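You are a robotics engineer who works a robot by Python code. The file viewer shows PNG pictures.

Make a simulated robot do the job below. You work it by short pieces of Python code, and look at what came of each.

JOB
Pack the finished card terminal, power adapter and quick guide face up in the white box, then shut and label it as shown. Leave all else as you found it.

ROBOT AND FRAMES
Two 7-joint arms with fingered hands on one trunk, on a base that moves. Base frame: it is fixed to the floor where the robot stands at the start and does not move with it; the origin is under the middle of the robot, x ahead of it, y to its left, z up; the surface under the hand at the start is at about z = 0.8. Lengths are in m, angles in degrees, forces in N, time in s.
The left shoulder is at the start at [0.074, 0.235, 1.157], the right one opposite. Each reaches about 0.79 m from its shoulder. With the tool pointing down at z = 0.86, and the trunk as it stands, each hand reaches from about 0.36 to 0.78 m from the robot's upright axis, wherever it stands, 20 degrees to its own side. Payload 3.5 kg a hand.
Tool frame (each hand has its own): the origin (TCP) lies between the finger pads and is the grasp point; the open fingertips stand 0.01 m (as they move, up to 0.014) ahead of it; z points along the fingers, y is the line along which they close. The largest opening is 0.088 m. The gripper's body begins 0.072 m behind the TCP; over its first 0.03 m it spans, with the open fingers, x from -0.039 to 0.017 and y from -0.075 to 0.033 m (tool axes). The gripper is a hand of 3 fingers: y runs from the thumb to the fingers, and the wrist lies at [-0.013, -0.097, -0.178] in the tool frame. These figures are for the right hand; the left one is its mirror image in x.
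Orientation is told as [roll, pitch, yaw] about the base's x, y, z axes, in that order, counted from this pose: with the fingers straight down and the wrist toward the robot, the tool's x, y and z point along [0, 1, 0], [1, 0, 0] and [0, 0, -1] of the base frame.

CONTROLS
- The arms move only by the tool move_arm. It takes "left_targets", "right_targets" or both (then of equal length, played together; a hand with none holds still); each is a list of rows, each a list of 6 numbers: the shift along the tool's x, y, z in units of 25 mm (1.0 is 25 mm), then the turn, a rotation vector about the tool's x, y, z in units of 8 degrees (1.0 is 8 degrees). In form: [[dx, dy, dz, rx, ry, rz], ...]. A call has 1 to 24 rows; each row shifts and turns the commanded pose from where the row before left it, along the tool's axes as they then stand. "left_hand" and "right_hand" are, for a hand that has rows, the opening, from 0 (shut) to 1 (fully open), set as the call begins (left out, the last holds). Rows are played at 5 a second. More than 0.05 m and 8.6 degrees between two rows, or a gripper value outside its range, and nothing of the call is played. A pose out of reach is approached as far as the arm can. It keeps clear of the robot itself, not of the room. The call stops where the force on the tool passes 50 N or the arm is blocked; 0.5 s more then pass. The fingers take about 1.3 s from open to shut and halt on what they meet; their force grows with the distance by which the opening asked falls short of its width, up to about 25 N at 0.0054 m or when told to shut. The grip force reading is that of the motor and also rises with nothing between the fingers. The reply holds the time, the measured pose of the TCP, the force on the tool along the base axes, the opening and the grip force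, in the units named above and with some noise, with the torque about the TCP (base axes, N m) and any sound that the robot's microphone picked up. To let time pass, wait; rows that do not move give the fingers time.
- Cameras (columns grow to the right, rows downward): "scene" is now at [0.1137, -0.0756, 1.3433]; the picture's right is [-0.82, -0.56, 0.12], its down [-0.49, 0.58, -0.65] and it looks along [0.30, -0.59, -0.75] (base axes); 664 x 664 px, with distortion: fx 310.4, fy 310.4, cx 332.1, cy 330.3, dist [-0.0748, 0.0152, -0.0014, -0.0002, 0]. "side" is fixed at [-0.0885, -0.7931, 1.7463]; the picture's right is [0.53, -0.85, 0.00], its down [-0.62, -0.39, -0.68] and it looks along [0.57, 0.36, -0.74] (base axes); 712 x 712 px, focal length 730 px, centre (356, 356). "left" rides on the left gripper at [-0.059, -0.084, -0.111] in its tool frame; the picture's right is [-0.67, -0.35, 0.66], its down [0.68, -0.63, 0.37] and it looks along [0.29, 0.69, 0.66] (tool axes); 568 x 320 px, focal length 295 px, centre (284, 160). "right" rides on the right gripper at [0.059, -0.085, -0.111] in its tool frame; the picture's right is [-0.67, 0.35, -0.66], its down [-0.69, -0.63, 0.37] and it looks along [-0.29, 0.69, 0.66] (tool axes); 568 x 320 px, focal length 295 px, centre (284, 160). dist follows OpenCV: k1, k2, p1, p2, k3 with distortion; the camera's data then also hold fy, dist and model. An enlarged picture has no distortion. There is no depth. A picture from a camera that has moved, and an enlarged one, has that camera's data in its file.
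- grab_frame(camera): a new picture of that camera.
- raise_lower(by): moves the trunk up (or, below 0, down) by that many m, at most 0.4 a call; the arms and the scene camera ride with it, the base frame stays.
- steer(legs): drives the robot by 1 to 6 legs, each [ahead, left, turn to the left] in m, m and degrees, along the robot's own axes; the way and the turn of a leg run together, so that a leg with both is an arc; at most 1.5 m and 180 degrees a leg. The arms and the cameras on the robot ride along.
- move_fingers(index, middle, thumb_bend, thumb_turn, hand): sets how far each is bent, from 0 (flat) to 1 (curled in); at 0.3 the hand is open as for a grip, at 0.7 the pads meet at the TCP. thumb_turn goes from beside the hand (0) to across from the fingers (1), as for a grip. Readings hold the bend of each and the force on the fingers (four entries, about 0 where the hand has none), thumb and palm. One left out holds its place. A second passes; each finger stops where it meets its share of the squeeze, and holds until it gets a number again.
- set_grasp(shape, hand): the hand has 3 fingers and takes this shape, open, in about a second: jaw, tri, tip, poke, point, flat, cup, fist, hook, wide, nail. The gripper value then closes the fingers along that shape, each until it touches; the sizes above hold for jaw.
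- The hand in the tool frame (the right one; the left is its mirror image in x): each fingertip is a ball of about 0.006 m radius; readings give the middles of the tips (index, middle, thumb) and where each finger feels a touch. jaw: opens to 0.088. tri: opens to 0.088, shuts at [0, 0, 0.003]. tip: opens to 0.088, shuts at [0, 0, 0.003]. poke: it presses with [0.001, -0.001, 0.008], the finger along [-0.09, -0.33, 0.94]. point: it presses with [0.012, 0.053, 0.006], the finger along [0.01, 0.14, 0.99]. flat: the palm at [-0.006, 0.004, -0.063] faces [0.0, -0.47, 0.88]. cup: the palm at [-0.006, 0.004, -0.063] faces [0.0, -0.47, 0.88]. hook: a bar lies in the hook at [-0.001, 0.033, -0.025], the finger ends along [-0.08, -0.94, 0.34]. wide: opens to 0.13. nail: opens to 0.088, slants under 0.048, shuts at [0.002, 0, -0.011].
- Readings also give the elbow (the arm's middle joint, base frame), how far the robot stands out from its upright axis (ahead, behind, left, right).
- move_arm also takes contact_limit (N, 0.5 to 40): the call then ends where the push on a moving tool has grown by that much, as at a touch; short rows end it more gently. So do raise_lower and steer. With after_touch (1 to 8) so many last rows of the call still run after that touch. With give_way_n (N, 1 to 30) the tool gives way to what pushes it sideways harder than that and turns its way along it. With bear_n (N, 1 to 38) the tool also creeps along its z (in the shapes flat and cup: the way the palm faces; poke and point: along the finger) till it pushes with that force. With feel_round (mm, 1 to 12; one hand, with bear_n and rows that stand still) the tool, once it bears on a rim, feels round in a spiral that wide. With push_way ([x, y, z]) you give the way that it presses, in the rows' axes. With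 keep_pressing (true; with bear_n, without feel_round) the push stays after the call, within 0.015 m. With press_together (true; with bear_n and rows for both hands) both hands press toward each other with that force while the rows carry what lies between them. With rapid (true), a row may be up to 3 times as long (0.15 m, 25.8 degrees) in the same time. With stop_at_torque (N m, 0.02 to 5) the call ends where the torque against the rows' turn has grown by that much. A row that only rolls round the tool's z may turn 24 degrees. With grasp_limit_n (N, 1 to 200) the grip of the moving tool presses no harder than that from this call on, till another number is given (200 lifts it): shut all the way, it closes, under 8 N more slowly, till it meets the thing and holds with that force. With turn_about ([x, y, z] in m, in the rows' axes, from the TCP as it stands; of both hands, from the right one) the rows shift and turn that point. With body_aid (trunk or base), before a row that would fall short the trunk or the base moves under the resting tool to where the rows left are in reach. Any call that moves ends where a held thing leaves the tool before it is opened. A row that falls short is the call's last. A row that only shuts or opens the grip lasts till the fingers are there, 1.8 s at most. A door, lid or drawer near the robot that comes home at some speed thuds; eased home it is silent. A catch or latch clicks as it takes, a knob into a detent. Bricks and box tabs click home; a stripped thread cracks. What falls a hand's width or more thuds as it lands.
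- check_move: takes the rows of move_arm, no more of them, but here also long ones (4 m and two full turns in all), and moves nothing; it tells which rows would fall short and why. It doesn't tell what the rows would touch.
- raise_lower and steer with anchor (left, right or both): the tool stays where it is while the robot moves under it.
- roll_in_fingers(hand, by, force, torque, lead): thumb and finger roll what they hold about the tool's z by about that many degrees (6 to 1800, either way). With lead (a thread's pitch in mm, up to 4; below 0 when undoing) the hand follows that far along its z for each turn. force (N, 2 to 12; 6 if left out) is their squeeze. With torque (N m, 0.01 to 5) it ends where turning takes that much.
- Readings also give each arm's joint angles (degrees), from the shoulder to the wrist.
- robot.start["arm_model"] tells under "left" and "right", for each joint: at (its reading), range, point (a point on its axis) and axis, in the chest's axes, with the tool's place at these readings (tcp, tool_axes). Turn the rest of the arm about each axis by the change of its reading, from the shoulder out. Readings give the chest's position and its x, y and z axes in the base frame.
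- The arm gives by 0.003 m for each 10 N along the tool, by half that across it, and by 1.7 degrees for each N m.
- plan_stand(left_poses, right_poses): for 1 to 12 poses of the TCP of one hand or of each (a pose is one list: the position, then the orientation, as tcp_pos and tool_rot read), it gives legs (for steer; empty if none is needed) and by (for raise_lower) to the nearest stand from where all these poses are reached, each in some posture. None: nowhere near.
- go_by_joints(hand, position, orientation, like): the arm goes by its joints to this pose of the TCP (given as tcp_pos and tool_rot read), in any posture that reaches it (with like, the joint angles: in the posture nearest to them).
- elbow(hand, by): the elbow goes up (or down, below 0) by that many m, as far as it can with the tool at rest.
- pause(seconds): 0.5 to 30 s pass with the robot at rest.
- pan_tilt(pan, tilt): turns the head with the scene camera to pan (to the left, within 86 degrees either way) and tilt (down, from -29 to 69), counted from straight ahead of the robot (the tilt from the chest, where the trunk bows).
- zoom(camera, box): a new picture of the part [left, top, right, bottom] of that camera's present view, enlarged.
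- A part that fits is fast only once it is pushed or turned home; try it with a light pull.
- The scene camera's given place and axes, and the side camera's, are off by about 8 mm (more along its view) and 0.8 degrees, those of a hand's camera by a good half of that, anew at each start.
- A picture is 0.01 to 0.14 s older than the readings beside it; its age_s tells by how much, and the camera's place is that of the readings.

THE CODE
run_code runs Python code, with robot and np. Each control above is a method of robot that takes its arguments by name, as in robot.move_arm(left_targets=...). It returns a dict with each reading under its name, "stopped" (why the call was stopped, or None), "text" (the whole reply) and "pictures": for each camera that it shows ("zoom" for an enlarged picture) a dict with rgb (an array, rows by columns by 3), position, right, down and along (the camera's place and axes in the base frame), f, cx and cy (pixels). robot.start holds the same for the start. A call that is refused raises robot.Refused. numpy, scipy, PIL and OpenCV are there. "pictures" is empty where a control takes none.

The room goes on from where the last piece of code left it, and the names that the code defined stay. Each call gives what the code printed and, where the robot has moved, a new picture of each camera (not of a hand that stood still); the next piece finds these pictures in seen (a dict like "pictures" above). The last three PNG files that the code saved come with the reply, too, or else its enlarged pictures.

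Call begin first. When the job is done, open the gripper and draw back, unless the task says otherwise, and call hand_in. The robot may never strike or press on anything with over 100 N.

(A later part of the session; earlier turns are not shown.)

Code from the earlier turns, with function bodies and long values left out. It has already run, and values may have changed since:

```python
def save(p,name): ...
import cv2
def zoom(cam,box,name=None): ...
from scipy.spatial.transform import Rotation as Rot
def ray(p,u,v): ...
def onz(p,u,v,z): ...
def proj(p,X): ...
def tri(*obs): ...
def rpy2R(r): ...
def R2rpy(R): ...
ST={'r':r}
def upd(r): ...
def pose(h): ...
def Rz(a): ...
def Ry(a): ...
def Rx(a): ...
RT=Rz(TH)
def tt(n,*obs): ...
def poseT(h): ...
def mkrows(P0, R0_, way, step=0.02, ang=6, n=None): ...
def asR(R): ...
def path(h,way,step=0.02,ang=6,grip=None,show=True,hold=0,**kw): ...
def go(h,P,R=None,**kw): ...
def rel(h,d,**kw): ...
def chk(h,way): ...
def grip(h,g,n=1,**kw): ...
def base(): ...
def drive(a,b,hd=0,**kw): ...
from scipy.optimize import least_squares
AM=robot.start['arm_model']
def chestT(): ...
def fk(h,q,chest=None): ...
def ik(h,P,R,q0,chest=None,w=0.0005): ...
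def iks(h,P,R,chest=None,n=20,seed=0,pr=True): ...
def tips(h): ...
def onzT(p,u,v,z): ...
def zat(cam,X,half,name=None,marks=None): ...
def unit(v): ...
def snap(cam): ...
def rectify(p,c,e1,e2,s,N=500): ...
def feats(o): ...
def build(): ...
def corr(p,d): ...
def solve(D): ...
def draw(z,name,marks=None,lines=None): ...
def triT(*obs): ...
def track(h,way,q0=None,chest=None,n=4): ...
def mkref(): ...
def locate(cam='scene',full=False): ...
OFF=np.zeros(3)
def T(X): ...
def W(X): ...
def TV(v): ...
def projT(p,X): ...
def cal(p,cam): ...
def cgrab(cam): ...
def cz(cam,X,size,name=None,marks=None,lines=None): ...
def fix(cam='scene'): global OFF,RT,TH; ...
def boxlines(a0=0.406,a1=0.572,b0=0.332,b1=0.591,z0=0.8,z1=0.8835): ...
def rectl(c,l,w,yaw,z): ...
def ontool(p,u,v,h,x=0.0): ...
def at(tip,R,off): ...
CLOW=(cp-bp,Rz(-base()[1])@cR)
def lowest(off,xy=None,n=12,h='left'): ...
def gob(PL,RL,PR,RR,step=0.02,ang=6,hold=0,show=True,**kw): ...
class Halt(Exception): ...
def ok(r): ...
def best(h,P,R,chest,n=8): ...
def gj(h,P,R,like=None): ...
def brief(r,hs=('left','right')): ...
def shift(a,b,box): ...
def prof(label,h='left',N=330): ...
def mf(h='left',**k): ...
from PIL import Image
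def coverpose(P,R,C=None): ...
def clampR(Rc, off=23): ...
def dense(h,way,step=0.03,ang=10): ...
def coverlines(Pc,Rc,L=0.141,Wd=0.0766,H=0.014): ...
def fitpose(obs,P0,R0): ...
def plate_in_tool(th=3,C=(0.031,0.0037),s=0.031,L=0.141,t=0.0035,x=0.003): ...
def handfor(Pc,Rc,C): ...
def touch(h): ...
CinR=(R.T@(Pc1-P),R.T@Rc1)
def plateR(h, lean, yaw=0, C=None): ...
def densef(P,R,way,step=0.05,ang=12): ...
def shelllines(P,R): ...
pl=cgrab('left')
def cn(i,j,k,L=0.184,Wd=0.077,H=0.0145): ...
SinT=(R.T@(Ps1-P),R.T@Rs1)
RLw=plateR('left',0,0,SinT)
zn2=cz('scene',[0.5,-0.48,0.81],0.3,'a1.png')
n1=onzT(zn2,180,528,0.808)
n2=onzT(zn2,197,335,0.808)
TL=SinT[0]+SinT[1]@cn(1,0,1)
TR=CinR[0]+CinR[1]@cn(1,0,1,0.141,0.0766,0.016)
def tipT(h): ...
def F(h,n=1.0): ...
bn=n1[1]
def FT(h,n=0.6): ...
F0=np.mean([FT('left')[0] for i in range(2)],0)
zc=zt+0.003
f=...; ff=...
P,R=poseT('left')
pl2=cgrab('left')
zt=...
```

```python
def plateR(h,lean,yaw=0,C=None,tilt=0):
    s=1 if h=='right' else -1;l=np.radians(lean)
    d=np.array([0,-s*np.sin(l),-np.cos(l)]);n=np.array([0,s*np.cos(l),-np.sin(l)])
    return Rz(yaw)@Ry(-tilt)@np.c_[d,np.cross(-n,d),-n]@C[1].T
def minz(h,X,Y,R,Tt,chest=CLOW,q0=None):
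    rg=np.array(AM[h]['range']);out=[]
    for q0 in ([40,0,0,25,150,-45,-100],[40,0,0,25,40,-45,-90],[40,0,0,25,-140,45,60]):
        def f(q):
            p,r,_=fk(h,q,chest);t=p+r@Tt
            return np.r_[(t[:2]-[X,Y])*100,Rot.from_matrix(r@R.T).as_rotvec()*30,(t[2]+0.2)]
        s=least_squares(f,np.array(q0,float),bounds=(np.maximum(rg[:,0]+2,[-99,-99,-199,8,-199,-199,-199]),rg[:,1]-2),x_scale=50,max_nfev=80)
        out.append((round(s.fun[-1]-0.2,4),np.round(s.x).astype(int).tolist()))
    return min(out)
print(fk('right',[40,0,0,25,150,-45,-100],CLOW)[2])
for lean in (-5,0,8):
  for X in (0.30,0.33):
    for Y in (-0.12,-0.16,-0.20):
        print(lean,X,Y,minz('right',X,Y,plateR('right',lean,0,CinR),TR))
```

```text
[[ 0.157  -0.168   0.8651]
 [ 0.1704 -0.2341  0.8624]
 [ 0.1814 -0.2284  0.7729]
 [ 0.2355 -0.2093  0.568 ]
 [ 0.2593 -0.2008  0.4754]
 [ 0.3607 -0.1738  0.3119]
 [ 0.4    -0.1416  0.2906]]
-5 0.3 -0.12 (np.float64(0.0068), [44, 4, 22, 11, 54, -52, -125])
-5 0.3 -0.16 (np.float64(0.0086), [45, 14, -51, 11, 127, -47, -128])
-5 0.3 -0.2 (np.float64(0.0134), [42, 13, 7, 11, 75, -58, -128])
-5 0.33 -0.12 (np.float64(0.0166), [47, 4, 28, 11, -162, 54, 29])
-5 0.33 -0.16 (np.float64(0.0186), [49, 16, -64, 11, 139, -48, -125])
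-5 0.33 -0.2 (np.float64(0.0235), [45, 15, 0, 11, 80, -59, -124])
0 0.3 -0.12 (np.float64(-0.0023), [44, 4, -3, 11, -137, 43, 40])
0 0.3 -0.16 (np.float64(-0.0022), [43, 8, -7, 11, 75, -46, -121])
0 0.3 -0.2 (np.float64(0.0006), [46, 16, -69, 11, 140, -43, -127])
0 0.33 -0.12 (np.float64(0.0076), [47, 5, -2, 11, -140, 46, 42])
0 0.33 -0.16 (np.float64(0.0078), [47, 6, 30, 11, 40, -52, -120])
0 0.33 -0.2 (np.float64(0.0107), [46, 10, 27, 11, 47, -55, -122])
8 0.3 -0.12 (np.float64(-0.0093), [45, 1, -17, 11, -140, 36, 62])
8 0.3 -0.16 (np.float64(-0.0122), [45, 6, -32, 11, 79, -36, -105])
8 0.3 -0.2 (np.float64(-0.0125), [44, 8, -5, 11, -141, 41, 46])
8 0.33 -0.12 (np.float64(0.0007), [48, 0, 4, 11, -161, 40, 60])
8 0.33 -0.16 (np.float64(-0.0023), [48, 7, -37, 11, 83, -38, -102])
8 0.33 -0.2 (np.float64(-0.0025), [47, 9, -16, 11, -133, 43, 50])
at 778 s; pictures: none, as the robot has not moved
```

```python
TL=TL+np.array([0,0.0006,0.0045])
RRw=plateR('right',0,0,CinR)
r=ok(drive(-0.19,-0.53))
b0=base()[0]
r=ok(gob(at([b0[0]+0.40,b0[1]+0.12,0.82],RLw,TL),RLw,at([b0[0]+0.40,b0[1]-0.17,0.84],RRw,TR),RRw,step=0.015))
upd(robot.pan_tilt(pan=0,tilt=40))
r=ok(drive(-0.19,0.06));fix();print(base());touch('left');touch('right')
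upd(robot.pan_tilt(pan=0,tilt=66))
zg=cz('scene',[0.196,0.01,0.0],0.4,'a1.png')
```

```text
base (array([-0.192 , -0.5302]), np.float64(-0.4467236002392063)) [0.603, 0.262, 0.452, 0.512]
t=779.9 stopped=None
 l T[ 0.3441 -0.3453  0.9849] rpyT[ -0.7   7.8 -94.1] F_T[ 0.2 -0.7 -1.4] gap 0.0014 gf 8.0 ff [8.4, 0.3, 0.1, 0.0, 8.4, 0.1] J[  62   41  -21   82  130 -130   -6]
 r T[ 0.2814 -0.7595  1.0201] rpyT[ 6.1 10.3 96.9] F_T[ 0.6 -0.6 -1.1] gap 0.0023 gf 11.5 ff [8.0, 3.5, 0.0, 0.0, 11.4, 0.1] J[  64   57  -31   93  147 -126   -2]
t=782.3 stopped=None
 l T[ 0.2125 -0.3731  0.9708] rpyT[ -0.6   8.  -94.1] F_T[ 0.3  0.5 -0.1] gap 0.0015 gf 8.1 ff [8.3, 0.2, 0.1, 0.1, 8.3, 0.0] J[  47   48  -21  118  130 -121   11]
 r T[ 0.2139 -0.7369  0.9515] rpyT[ 6.1 10.1 96.9] F_T[ 0.7  0.6 -0.9] gap 0.0023 gf 11.7 ff [8.1, 3.5, 0.1, 0.0, 11.5, 0.1] J[  48   56  -26  112  135 -118    0]
base (array([-0.1883,  0.063 ]), np.float64(-0.8467236002392049)) [0.5, 0.263, 0.499, 0.53]
t=786.8 stopped=None
 l T[0.2141 0.2186 0.9704] rpyT[ -0.7   7.9 -94.1] F_T[-0.1  0.4 -1.3] gap 0.0015 gf 8.9 ff [8.3, 0.3, 0.0, 0.1, 8.4, 0.0] J[  47   48  -21  118  130 -121   11]
 r T[ 0.2166 -0.1436  0.9504] rpyT[ 6.   9.9 97.2] F_T[-0.3 -0.6  0. ] gap 0.0023 gf 11.9 ff [8.0, 3.5, 0.0, 0.0, 11.5, 0.0] J[  48   56  -26  112  135 -118    0]
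world->odo shift [ 0.0019 -0.0035  0.0002] turn -0.05 n [420, 698] rms 0.16
(array([-0.1903,  0.0665]), np.float64(-0.7924027616771347))
  left ff [8.3, 0.3, 0.0, 0.1, 8.4, 0.0] bend [0.52, 0.51, 0.81, 1.0] tips [[-0.0045, 0.0259, 0.0023], [0.0099, 0.0269, 0.0035], [-0.0069, 0.0138, -0.0084]] ['left_touch: [[-0.0055, 0.0226, 0.0028], -, [-0.0077, 0.0182, -0.0096]]']
  right ff [8.0, 3.5, 0.0, 0.0, 11.5, 0.0] bend [0.51, 0.54, 0.81, 1.0] tips [[0.0061, 0.0272, 0.0033], [-0.0104, 0.0242, 0.0029], [0.0045, 0.013, -0.0077]] ['right_touch: [[0.0093, 0.0296, -0.0331], [-0.0097, 0.0207, 0.003], [0.0044, 0.0166, -0.0094]]']
at 788 s; pictures: scene, right, left, side, a1.png
```

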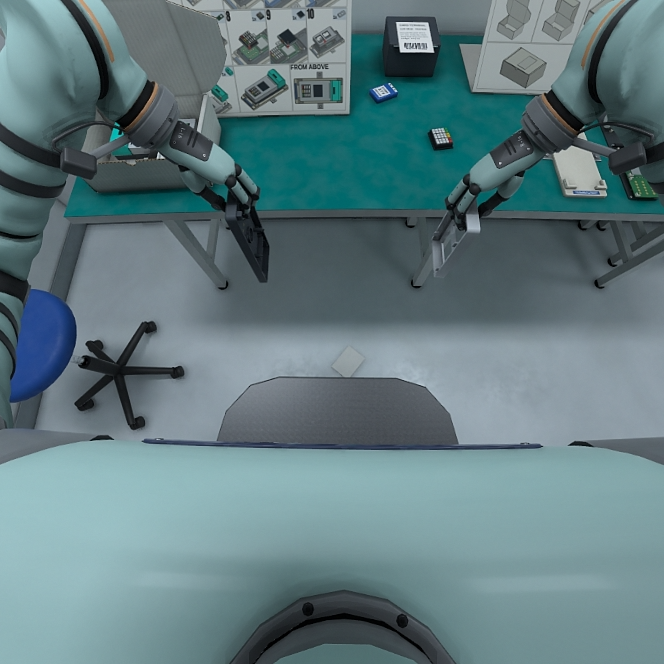

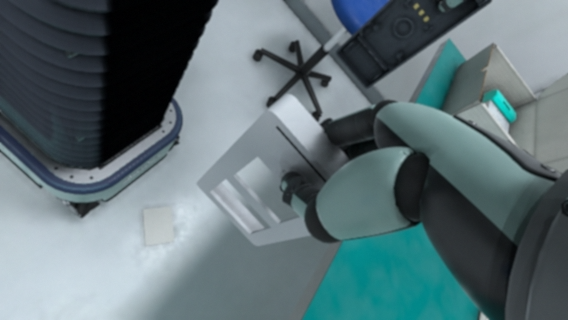

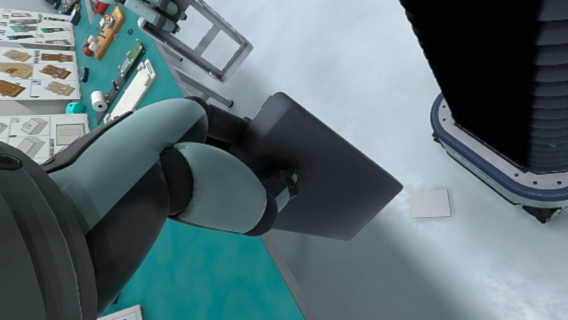

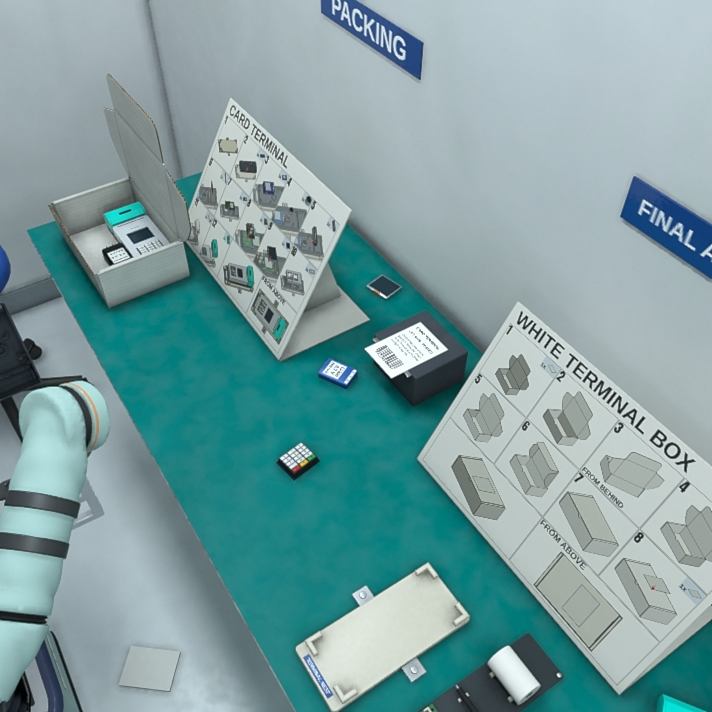

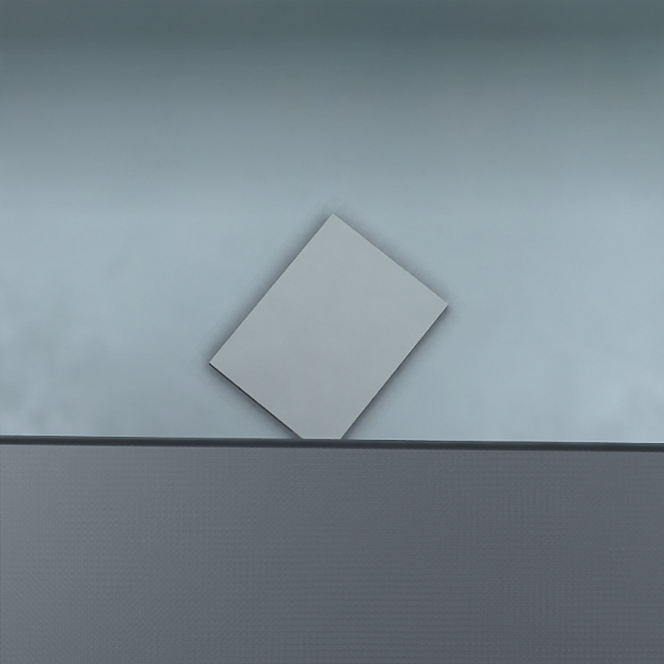

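```python
b0=base()[0];print('stool',onzT(seen['scene'],76,335,0.55),onzT(seen['scene'],76,335,0.65))
r=ok(gob(at([b0[0]+0.38,b0[1]+0.10,0.56],RLw,TL),RLw,at([b0[0]+0.38,b0[1]-0.16,0.58],RRw,TR),RRw,step=0.02))
print(T(r['left_elbow']),T(r['right_elbow']),r['stands out'])
r=upd(robot.raise_lower(by=-0.12));brief(r);touch('left');touch('right');print(r['text'][:600]);print(r['chest position'],r['stands out'])
```

```text
stool [0.1464 0.756  0.55  ] [0.1184 0.6663 0.65  ]
t=791.2 stopped=None
 l T[0.1951 0.2012 0.7107] rpyT[ -0.7   7.8 -94.1] F_T[ 0.1 -0.5 -0.8] gap 0.0015 gf 8.3 ff [8.3, 0.3, 0.0, 0.0, 8.4, 0.1] J[  19   21  -20   98   84 -108  -30]
 r T[ 0.1949 -0.1265  0.6902] rpyT[ 6.   9.9 97.2] F_T[ 0.6  0.6 -0.6] gap 0.0023 gf 11.9 ff [8.0, 3.4, 0.1, 0.1, 11.3, 0.0] J[  23   31  -26   91   94 -104  -34]
[-0.0477  0.3944  0.8734] [-0.027  -0.3091  0.9015] [0.485, 0.263, 0.399, 0.451]
t=793.2 stopped=None
 l T[0.1947 0.2013 0.5911] rpyT[ -0.5   8.1 -94. ] F_T[-0.  -0.1 -0.6] gap 0.0015 gf 8.6 ff [8.2, 0.2, 0.1, 0.1, 8.5, 0.0] J[ 35  49 -45 114  86 -77 -19]
 r T[ 0.1955 -0.1285  0.5732] rpyT[ 5.9 10.3 97. ] F_T[ 0.3 -0.5 -0.6] gap 0.0023 gf 11.6 ff [8.1, 3.5, 0.0, 0.1, 11.4, 0.0] J[ 36  53 -45 106  96 -80 -29]
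  left ff [8.2, 0.2, 0.1, 0.1, 8.5, 0.0] bend [0.52, 0.51, 0.82, 1.0] tips [[-0.0045, 0.0259, 0.0023], [0.0099, 0.0269, 0.0035], [-0.0069, 0.0138, -0.0084]] ['left_touch: [[-0.0051, 0.0222, 0.0035], -, [-0.0079, 0.018, -0.0091]]']
  right ff [8.1, 3.5, 0.0, 0.1, 11.4, 0.0] bend [0.51, 0.54, 0.81, 1.0] tips [[0.0061, 0.0272, 0.0033], [-0.0104, 0.0242, 0.0029], [0.0045, 0.013, -0.0077]] ['right_touch: [[0.01, 0.0296, -0.0332], [-0.0097, 0.0214, 0.0031], [0.0035, 0.0174, -0.0092]]']
t: 793.2
left_tcp_pos: [0.2631, 0.0985, 0.5911]
left_tool_rot: [-0.5, 8.1, -119.2]
left_wrist_force: [-0.1, -0.1, -0.6]
left_torque: [0.0, 0.01, 0.0]
left_finger_gap: 0.0015
left_gripper_force: 8.6
left_shape: fingers
left_bend: [0.52, 0.51, 0.82, 1.0]
left_finger forces: [8.2, 0.2, 0.1, 0.1, 8.5, 0.0]
left_fingertips: [[-0.0045, 0.0259, 0.0023], [0.0099, 0.0269, 0.0035], [-0.0069, 0.0138, -0.0084]]
left_touch: [[-0.0051, 0.0222, 0.0035], -, [-0.0079, 0.018, -0.0091]]
left_joint angles: [35.4, 49.4, -45.0, 113.9, 85.8, -77.0, -19.1]
left_elbow: [0.2509, 0.436, 0.8146]
right_tcp_pos: [0.1234, -
[-0.0833, 0.1117, 1.0226] [0.486, 0.263, 0.51, 0.526]
at 793 s; pictures: scene, right, left, side
```

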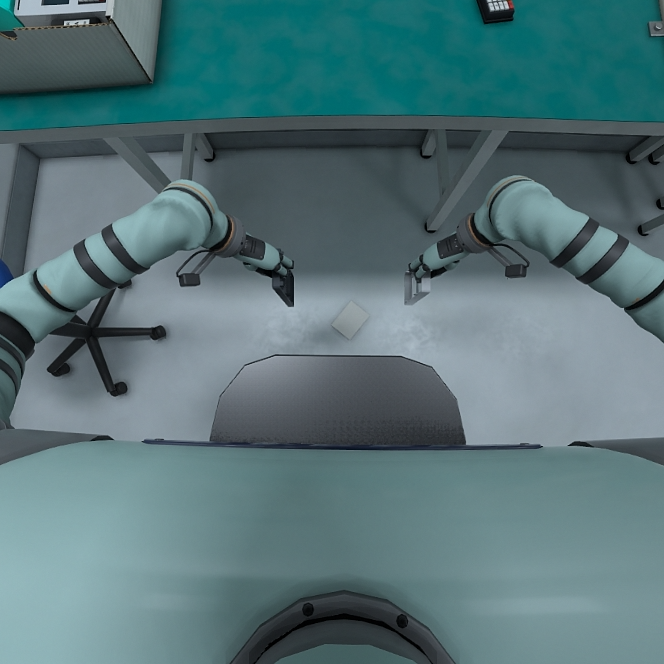

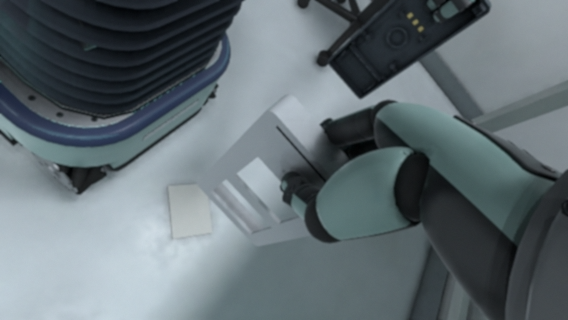

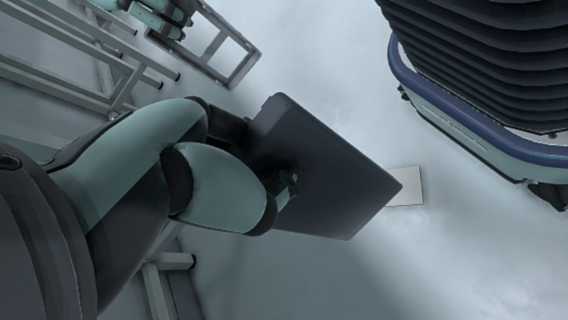

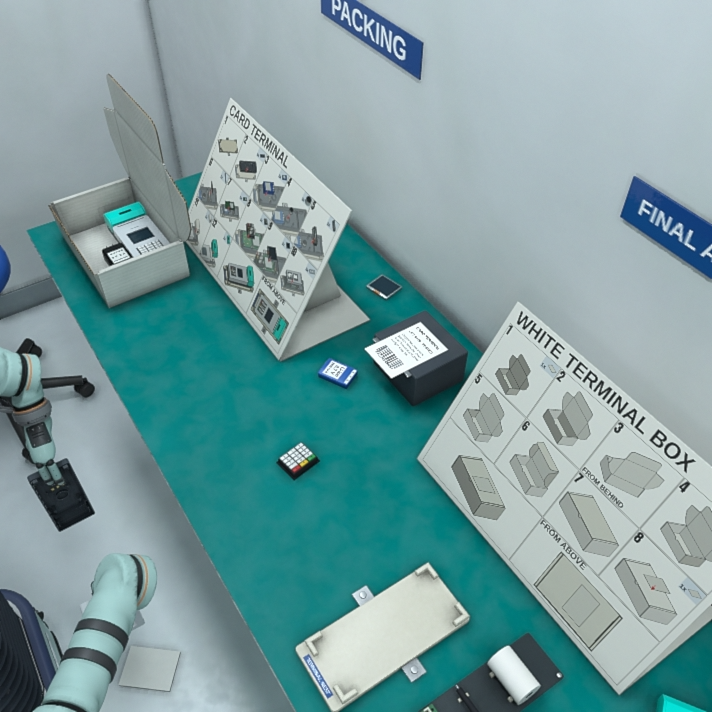

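```python
r=ok(gob(at([b0[0]+0.38,b0[1]+0.10,0.28],RLw,TL),RLw,at([b0[0]+0.38,b0[1]-0.16,0.30],RRw,TR),RRw,step=0.02))
print([l for l in r['text'].split('\n') if 'trunk' in l])
r=upd(robot.raise_lower(by=-0.13));brief(r);touch('left');touch('right');print([l for l in r['text'].split('\n') if 'trunk' in l or 'chest' in l or 'short' in l]);print(r['stands out'],T(r['chest position']),base())
upd(robot.pan_tilt(pan=0,tilt=58))
```

```text
t=795.5 stopped=None
 l T[0.1919 0.2015 0.4301] rpyT[ -0.8   7.5 -94.1] F_T[ 0.5 -0.2  0.4] gap 0.0015 gf 8.7 ff [8.1, 0.2, 0.1, 0.0, 8.4, 0.1] J[ 31  34 -49  80  79 -59 -50]
 r T[ 0.1966 -0.1269  0.4094] rpyT[ 5.9 10.2 97. ] F_T[ 0.1 -0.  -0.1] gap 0.0023 gf 11.1 ff [8.0, 3.5, 0.1, 0.0, 11.5, 0.1] J[ 34  34 -47  70  88 -66 -59]
['trunk travel left (down, up): [-0.112, 0.343]']
t=797.4 stopped=None
 l T[0.1932 0.2017 0.3191] rpyT[ -0.9   7.9 -93.7] F_T[-0.3  0.4 -1.2] gap 0.0015 gf 8.7 ff [8.2, 0.2, 0.0, 0.0, 8.3, 0.1] J[ 39  47 -54 101  70 -55 -32]
 r T[ 0.1966 -0.1275  0.2997] rpyT[ 5.7 10.3 97. ] F_T[ 0.4 -0.1 -0.8] gap 0.0023 gf 11.2 ff [8.0, 3.5, 0.0, 0.1, 11.4, 0.0] J[ 37  47 -48  93  82 -63 -45]
  >> right hand out of reach, approached as far as the arm can: row 1
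  left ff [8.2, 0.2, 0.0, 0.0, 8.3, 0.1] bend [0.52, 0.51, 0.82, 1.0] tips [[-0.0045, 0.0259, 0.0023], [0.0099, 0.0269, 0.0035], [-0.0069, 0.0138, -0.0084]] ['left_touch: [[-0.0054, 0.0226, 0.0031], -, [-0.0073, 0.0177, -0.0092]]']
  right ff [8.0, 3.5, 0.0, 0.1, 11.4, 0.0] bend [0.51, 0.54, 0.81, 1.0] tips [[0.0061, 0.0272, 0.0033], [-0.0104, 0.0242, 0.0029], [0.0045, 0.013, -0.0077]] ['right_touch: [[0.0103, 0.0294, -0.0329], [-0.0106, 0.0213, 0.0028], [0.0045, 0.0172, -0.0089]]']
['trunk travel left (down, up): [0.0, 0.455]', 'chest position: [-0.027, 0.0844, 0.8839]', 'chest axes: [[0.7722, -0.3706, -0.5161], [0.4327, 0.9016, 0.0001], [0.4653, -0.2234, 0.8565]]']
[0.487, 0.262, 0.496, 0.501] [-0.0618  0.065   0.8839] (array([-0.1903,  0.0663]), np.float64(-0.7924027616771347))
at 798 s; pictures: scene, right, left, side
```

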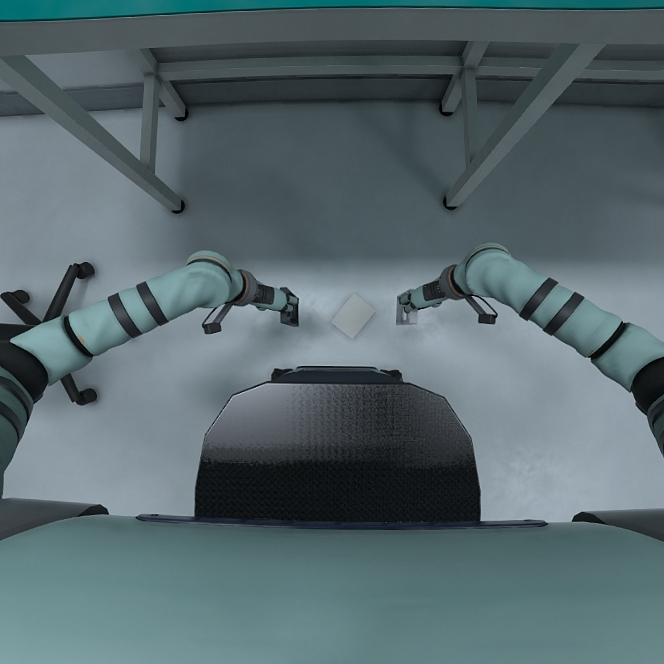

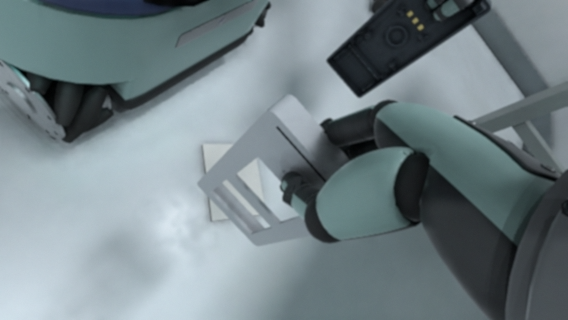

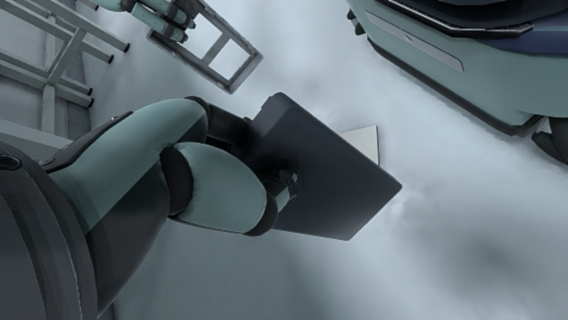

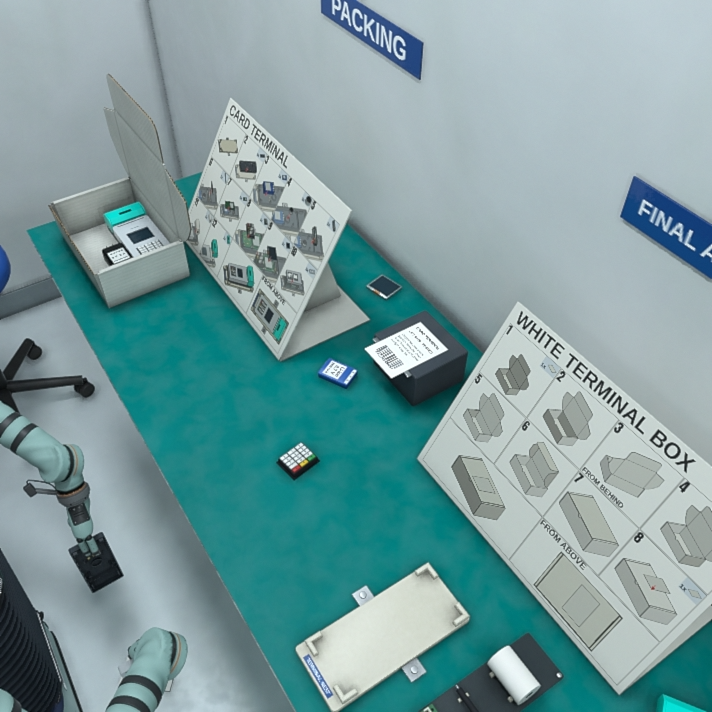

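```python
def RF(X,Y,z):
    b,hd=base();return np.r_[b,0]+Rz(hd)@[X,Y,z]
def chq(h,way):
    P,R=poseT(h);rows=mkrows(P,R,[(p,asR(q)) for p,q in way],0.1,25)
    r=robot.check_move(**{h+'_targets':rows[:24]});return (r['text'] if isinstance(r,dict) else r).split('\n')[0][:330]
for lean in (0,8):
  for X in (0.29,0.31,0.33):
    for zt in (0.0,):
        Rw_=plateR('right',lean,0,CinR)
        print(lean,X,zt,chq('right',[(at(RF(X,-0.15,0.05),Rw_,TR),Rw_),(at(RF(X,-0.15,zt),Rw_,TR),Rw_)]))
for X in (0.31,0.34,0.37):
    Rw_=plateR('left',0,0,SinT)
    print('L',X,chq('left',[(at(RF(X,0.0,0.05),Rw_,TL),Rw_),(at(RF(X,0.0,-0.003),Rw_,TL),Rw_)]))
```

```text
0 0.29 0.0 every row is in reach
0 0.31 0.0 every row is in reach
0 0.33 0.0 right hand would fall short: row 3 (row 3: the arm is stretched; short by 0.007 m and 0.0 degrees; no clear posture reaches the last pose from here; with body_aid the robot looks for a place from which the rows are in reach)
8 0.29 0.0 every row is in reach
8 0.31 0.0 every row is in reach
8 0.33 0.0 every row is in reach
L 0.31 every row is in reach
L 0.34 every row is in reach
L 0.37 every row is in reach
at 798 s; pictures: scene, side
```

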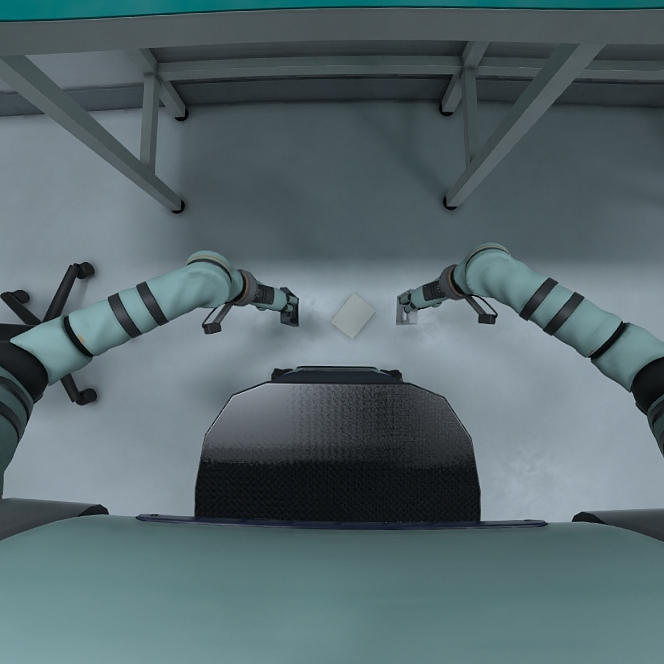

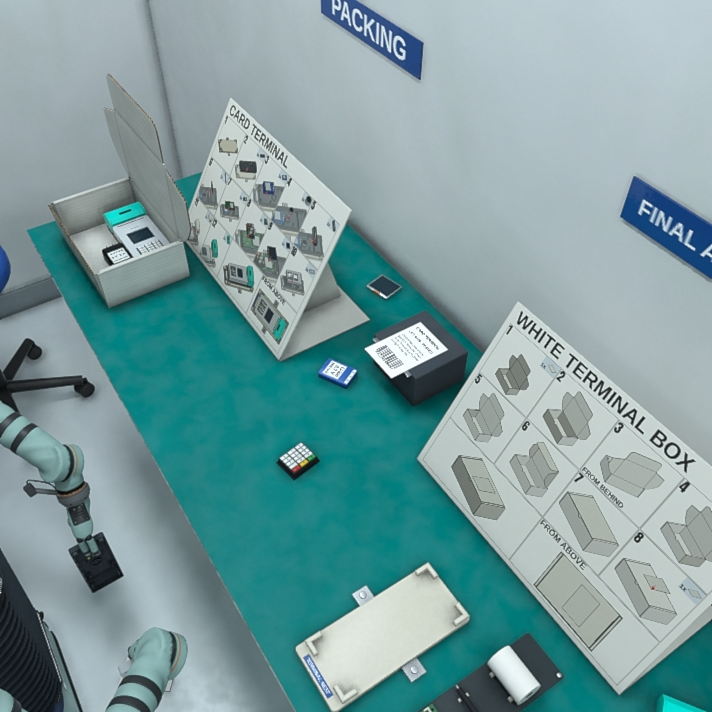

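```python
def floorview(c,size=0.36,z=0.006,name=None,N=720,marks=None,cam='scene'):
    zc=cz(cam,np.r_[c[:2],z],size*1.1)
    g=(np.arange(N)-N/2+0.5)*size/N;BB,AA=np.meshgrid(c[1]-g,c[0]-g)
    X=np.c_[AA.ravel(),BB.ravel(),np.full(N*N,z)];Xw=X@RT.T+OFF;d=Xw-zc['position']
    u=zc['cx']+zc['f']*(d@zc['right'])/(d@zc['along']);v=zc['cy']+zc['f']*(d@zc['down'])/(d@zc['along'])
    im=cv2.remap(np.asarray(zc['rgb']).astype(np.uint8),u.reshape(N,N).astype(np.float32),v.reshape(N,N).astype(np.float32),cv2.INTER_LINEAR)
    toT=lambda u,v:np.array([c[0]-(v-N/2+0.5)*size/N,c[1]-(u-N/2+0.5)*size/N])
    toP=lambda X:(int(round((c[1]-X[1])/size*N+N/2)),int(round((c[0]-X[0])/size*N+N/2)))
    out=im.copy()
    for m in (marks or []): cv2.drawMarker(out,toP(m),(255,0,0),cv2.MARKER_CROSS,12,1)
    if name: Image.fromarray(out).save(name)
    return im,toT,toP
print(np.allclose(W([0.1,0.2,0.3]),RT@[0.1,0.2,0.3]+OFF))
RLw=plateR('left',0,0,SinT)
r=ok(go('left',at([0.128,0.105,0.015],RLw,TL),RLw,step=0.015));F0=np.mean([FT('left')[0] for i in range(2)],0);print(F0)
for zt in np.arange(0.008,-0.011,-0.002):
    ok(go('left',at([0.128,0.105,zt],RLw,TL),RLw,show=False));f,tq,ff=FT('left');print(round(zt,3),tipT('left'),(f-F0).round(2),tq.round(2),ff)
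    if f[2]-F0[2]>1.3: break
ZL=tipT('left')[2]
P,R=poseT('left');Ps,Rs=coverpose(P,R,SinT)
im,toT,toP=floorview([0.18,0.02],name='a1.png',marks=[tipT('left')+Rs[:,1]*s for s in(-0.0385,0,0.0385)]+[[0.1216,0.0132],[0.2151,-0.0626],[0.2713,0.0073],RF(0.257,0,0)])
```

```text
True
t=801.3 stopped=None
 l T[0.1328 0.139  0.1654] rpyT[ -0.8   7.7 -93.8] F_T[ 0.1 -0.6 -0.6] gap 0.0015 gf 8.5 ff [8.3, 0.3, 0.0, 0.0, 8.4, 0.0] J[ 39  22 -62  59  67 -32 -57]
[-0.0026 -0.1118 -0.4   ]
0.008 [0.128  0.1034 0.0073] [ 0.06  0.47 -0.1 ] [ 0.01  0.03 -0.01] [8.2, 0.2, 0.1, 0.0, 8.4, 0.1]
0.006 [0.1273 0.1063 0.0062] [0.05 0.24 0.5 ] [ 0.03 -0.03  0.01] [8.1, 0.2, 0.0, 0.1, 8.4, 0.0]
0.004 [0.1286 0.1057 0.0043] [-0.44  0.35 -0.7 ] [ 0.05  0.05 -0.04] [8.2, 0.1, 0.1, 0.0, 8.5, 0.0]
0.002 [0.1278 0.1053 0.0029] [ 0.71 -0.44 -0.1 ] [ 0.01 -0.   -0.01] [8.2, 0.2, 0.1, 0.1, 8.4, 0.0]
0.0 [ 0.1282  0.1058 -0.0006] [ 0.16 -0.92  1.1 ] [0.01 0.   0.  ] [8.4, 0.2, 0.0, 0.0, 8.4, 0.0]
-0.002 [ 0.1283  0.1031 -0.0012] [-0.18  0.03  4.  ] [-0.04  0.02  0.02] [9.3, 0.2, 0.0, 0.1, 9.6, 0.0]
at 810 s; pictures: scene, left, side, a1.png
```

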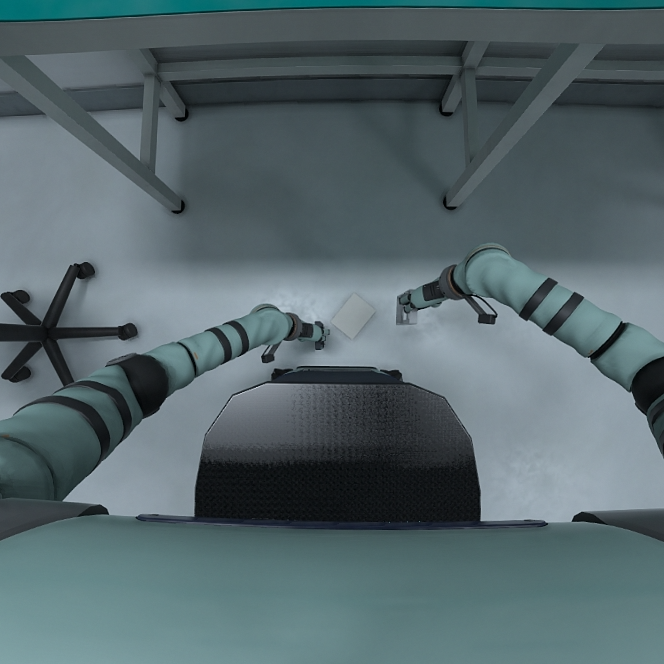

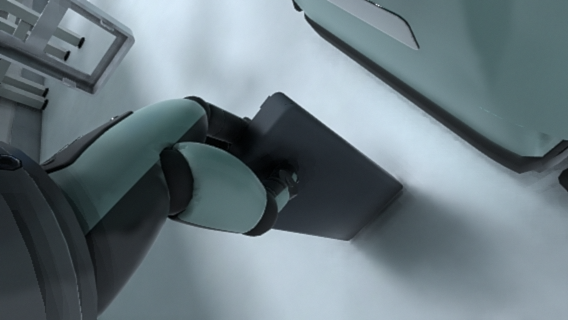

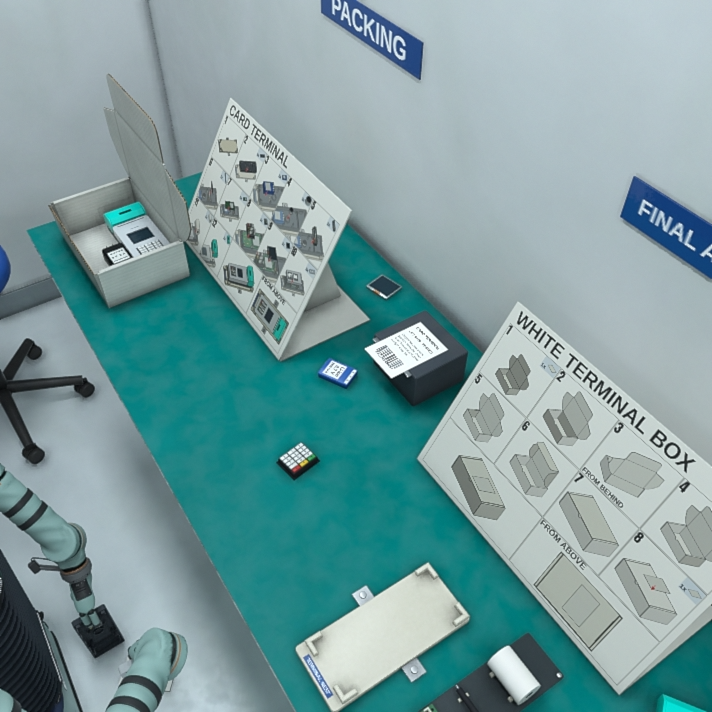

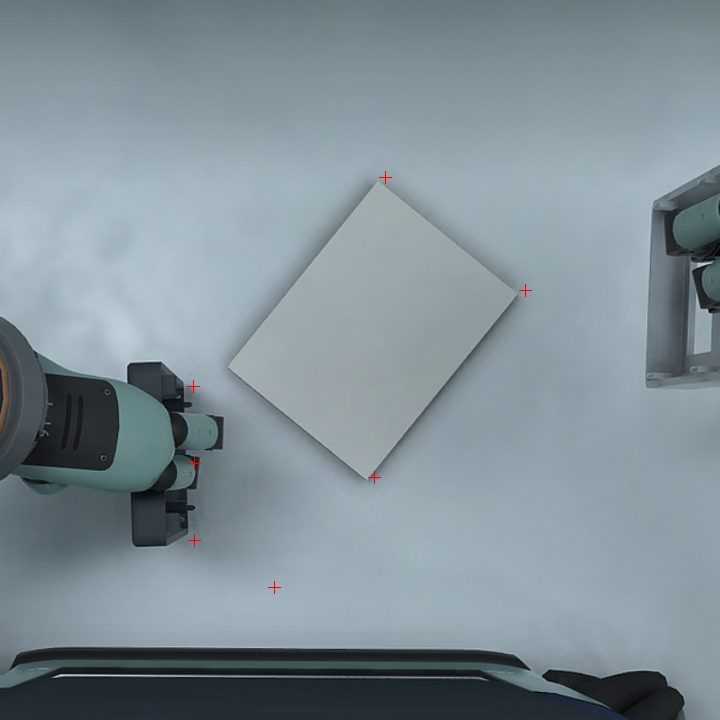

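```python
def tl(a,b,z,lean=0,yaw=0,**kw):
    R=plateR('left',lean,yaw,SinT);return ok(go('left',at([a,b,z],R,TL),R,**kw))
def tr(a,b,z,lean=0,yaw=0,**kw):
    R=plateR('right',lean,yaw,CinR);return ok(go('right',at([a,b,z],R,TR),R,**kw))
tl(0.120,0.10,0.008,step=0.005,show=False);tl(0.118,0.063,0.006,step=0.006,show=False);tl(0.118,0.063,0.002,step=0.003,show=False);print(tipT('left'))
ims=[]
for a_,b_ in [(0.14,0.060),(0.16,0.055),(0.178,0.048)]:
    tl(a_,b_,0.002,step=0.004,show=False);print(tipT('left'),TV(ST['r']['left_wrist_force']).round(1),ST['r']['left_finger forces'])
    ims.append(floorview([0.20,0.02],0.3,N=400)[0])
Image.fromarray(np.hstack(ims)).save('a1.png')
```

```text
[0.1175 0.0628 0.    ]
[0.1411 0.0588 0.0039] [-0.4 -0.5 -0.5] [8.7, 0.2, 0.0, 0.1, 9.0, 0.0]
[0.1585 0.0566 0.0007] [-1.1  0.4  0.9] [9.1, 0.2, 0.0, 0.0, 9.4, 0.0]
[0.1779 0.0473 0.0038] [-1.6  2.   5.6] [12.2, 0.1, 0.0, 0.0, 13.7, 0.0]
at 818 s; pictures: scene, left, side, a1.png
```

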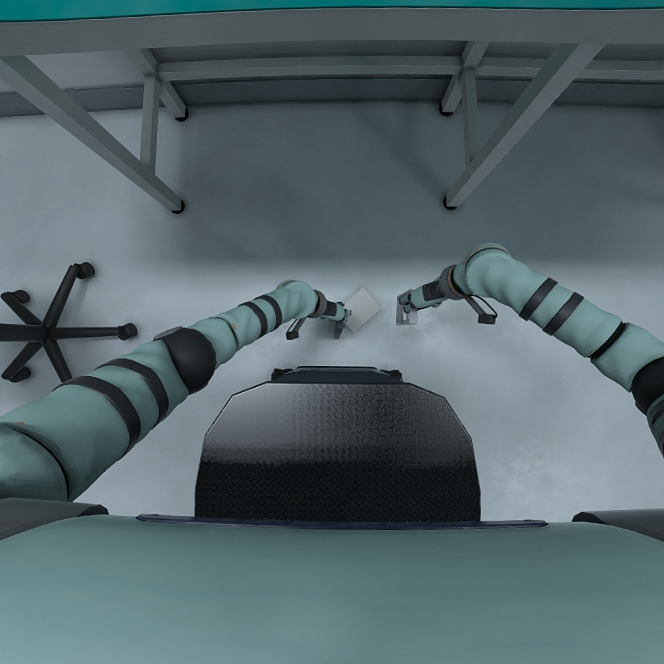

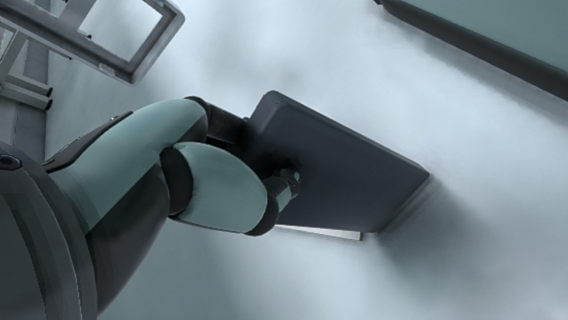

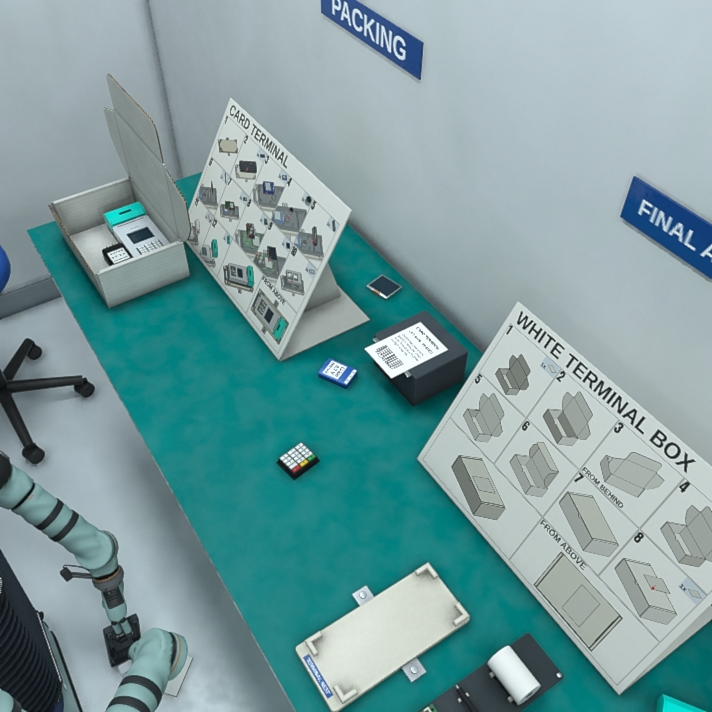

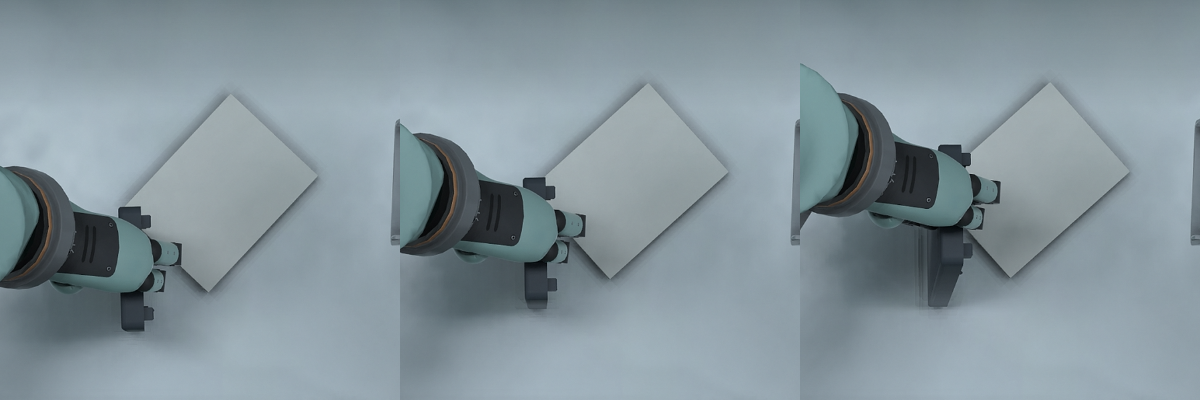

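```python
r=ok(rel('left',[-0.005,0.003,0.025],step=0.006));touch('left')
pl3=cgrab('left');P,R=poseT('left');Ps,Rs=coverpose(P,R,SinT);draw(pl3,'a3.png',lines=shelllines(Ps,Rs))
zs=cz('scene',Ps,0.25,'a1.png',lines=shelllines(Ps,Rs));zd=cz('side',Ps,0.25,'a2.png',lines=shelllines(Ps,Rs))
```

```text
t=819.3 stopped=None
 l T[0.1752 0.0868 0.1797] rpyT[ -0.6   7.7 -94.2] F_T[ 1.1 -0.2 -0.1] gap 0.0017 gf 10.0 ff [8.4, 1.7, 0.0, 0.1, 10.1, 0.2] J[ 46  15 -62  52  68 -36 -54]
  left ff [8.4, 1.7, 0.0, 0.1, 10.1, 0.2] bend [0.52, 0.47, 0.82, 1.0] tips [[-0.0037, 0.0271, 0.0019], [0.0095, 0.03, 0.0043], [-0.0017, 0.0148, -0.0087]] ['left_touch: [[-0.0037, 0.023, 0.0031], [0.0114, 0.0263, 0.0035], [-0.0032, 0.0187, -0.0092]]']
at 819 s; pictures: scene, left, side, a3.png, a1.png, a2.png
```

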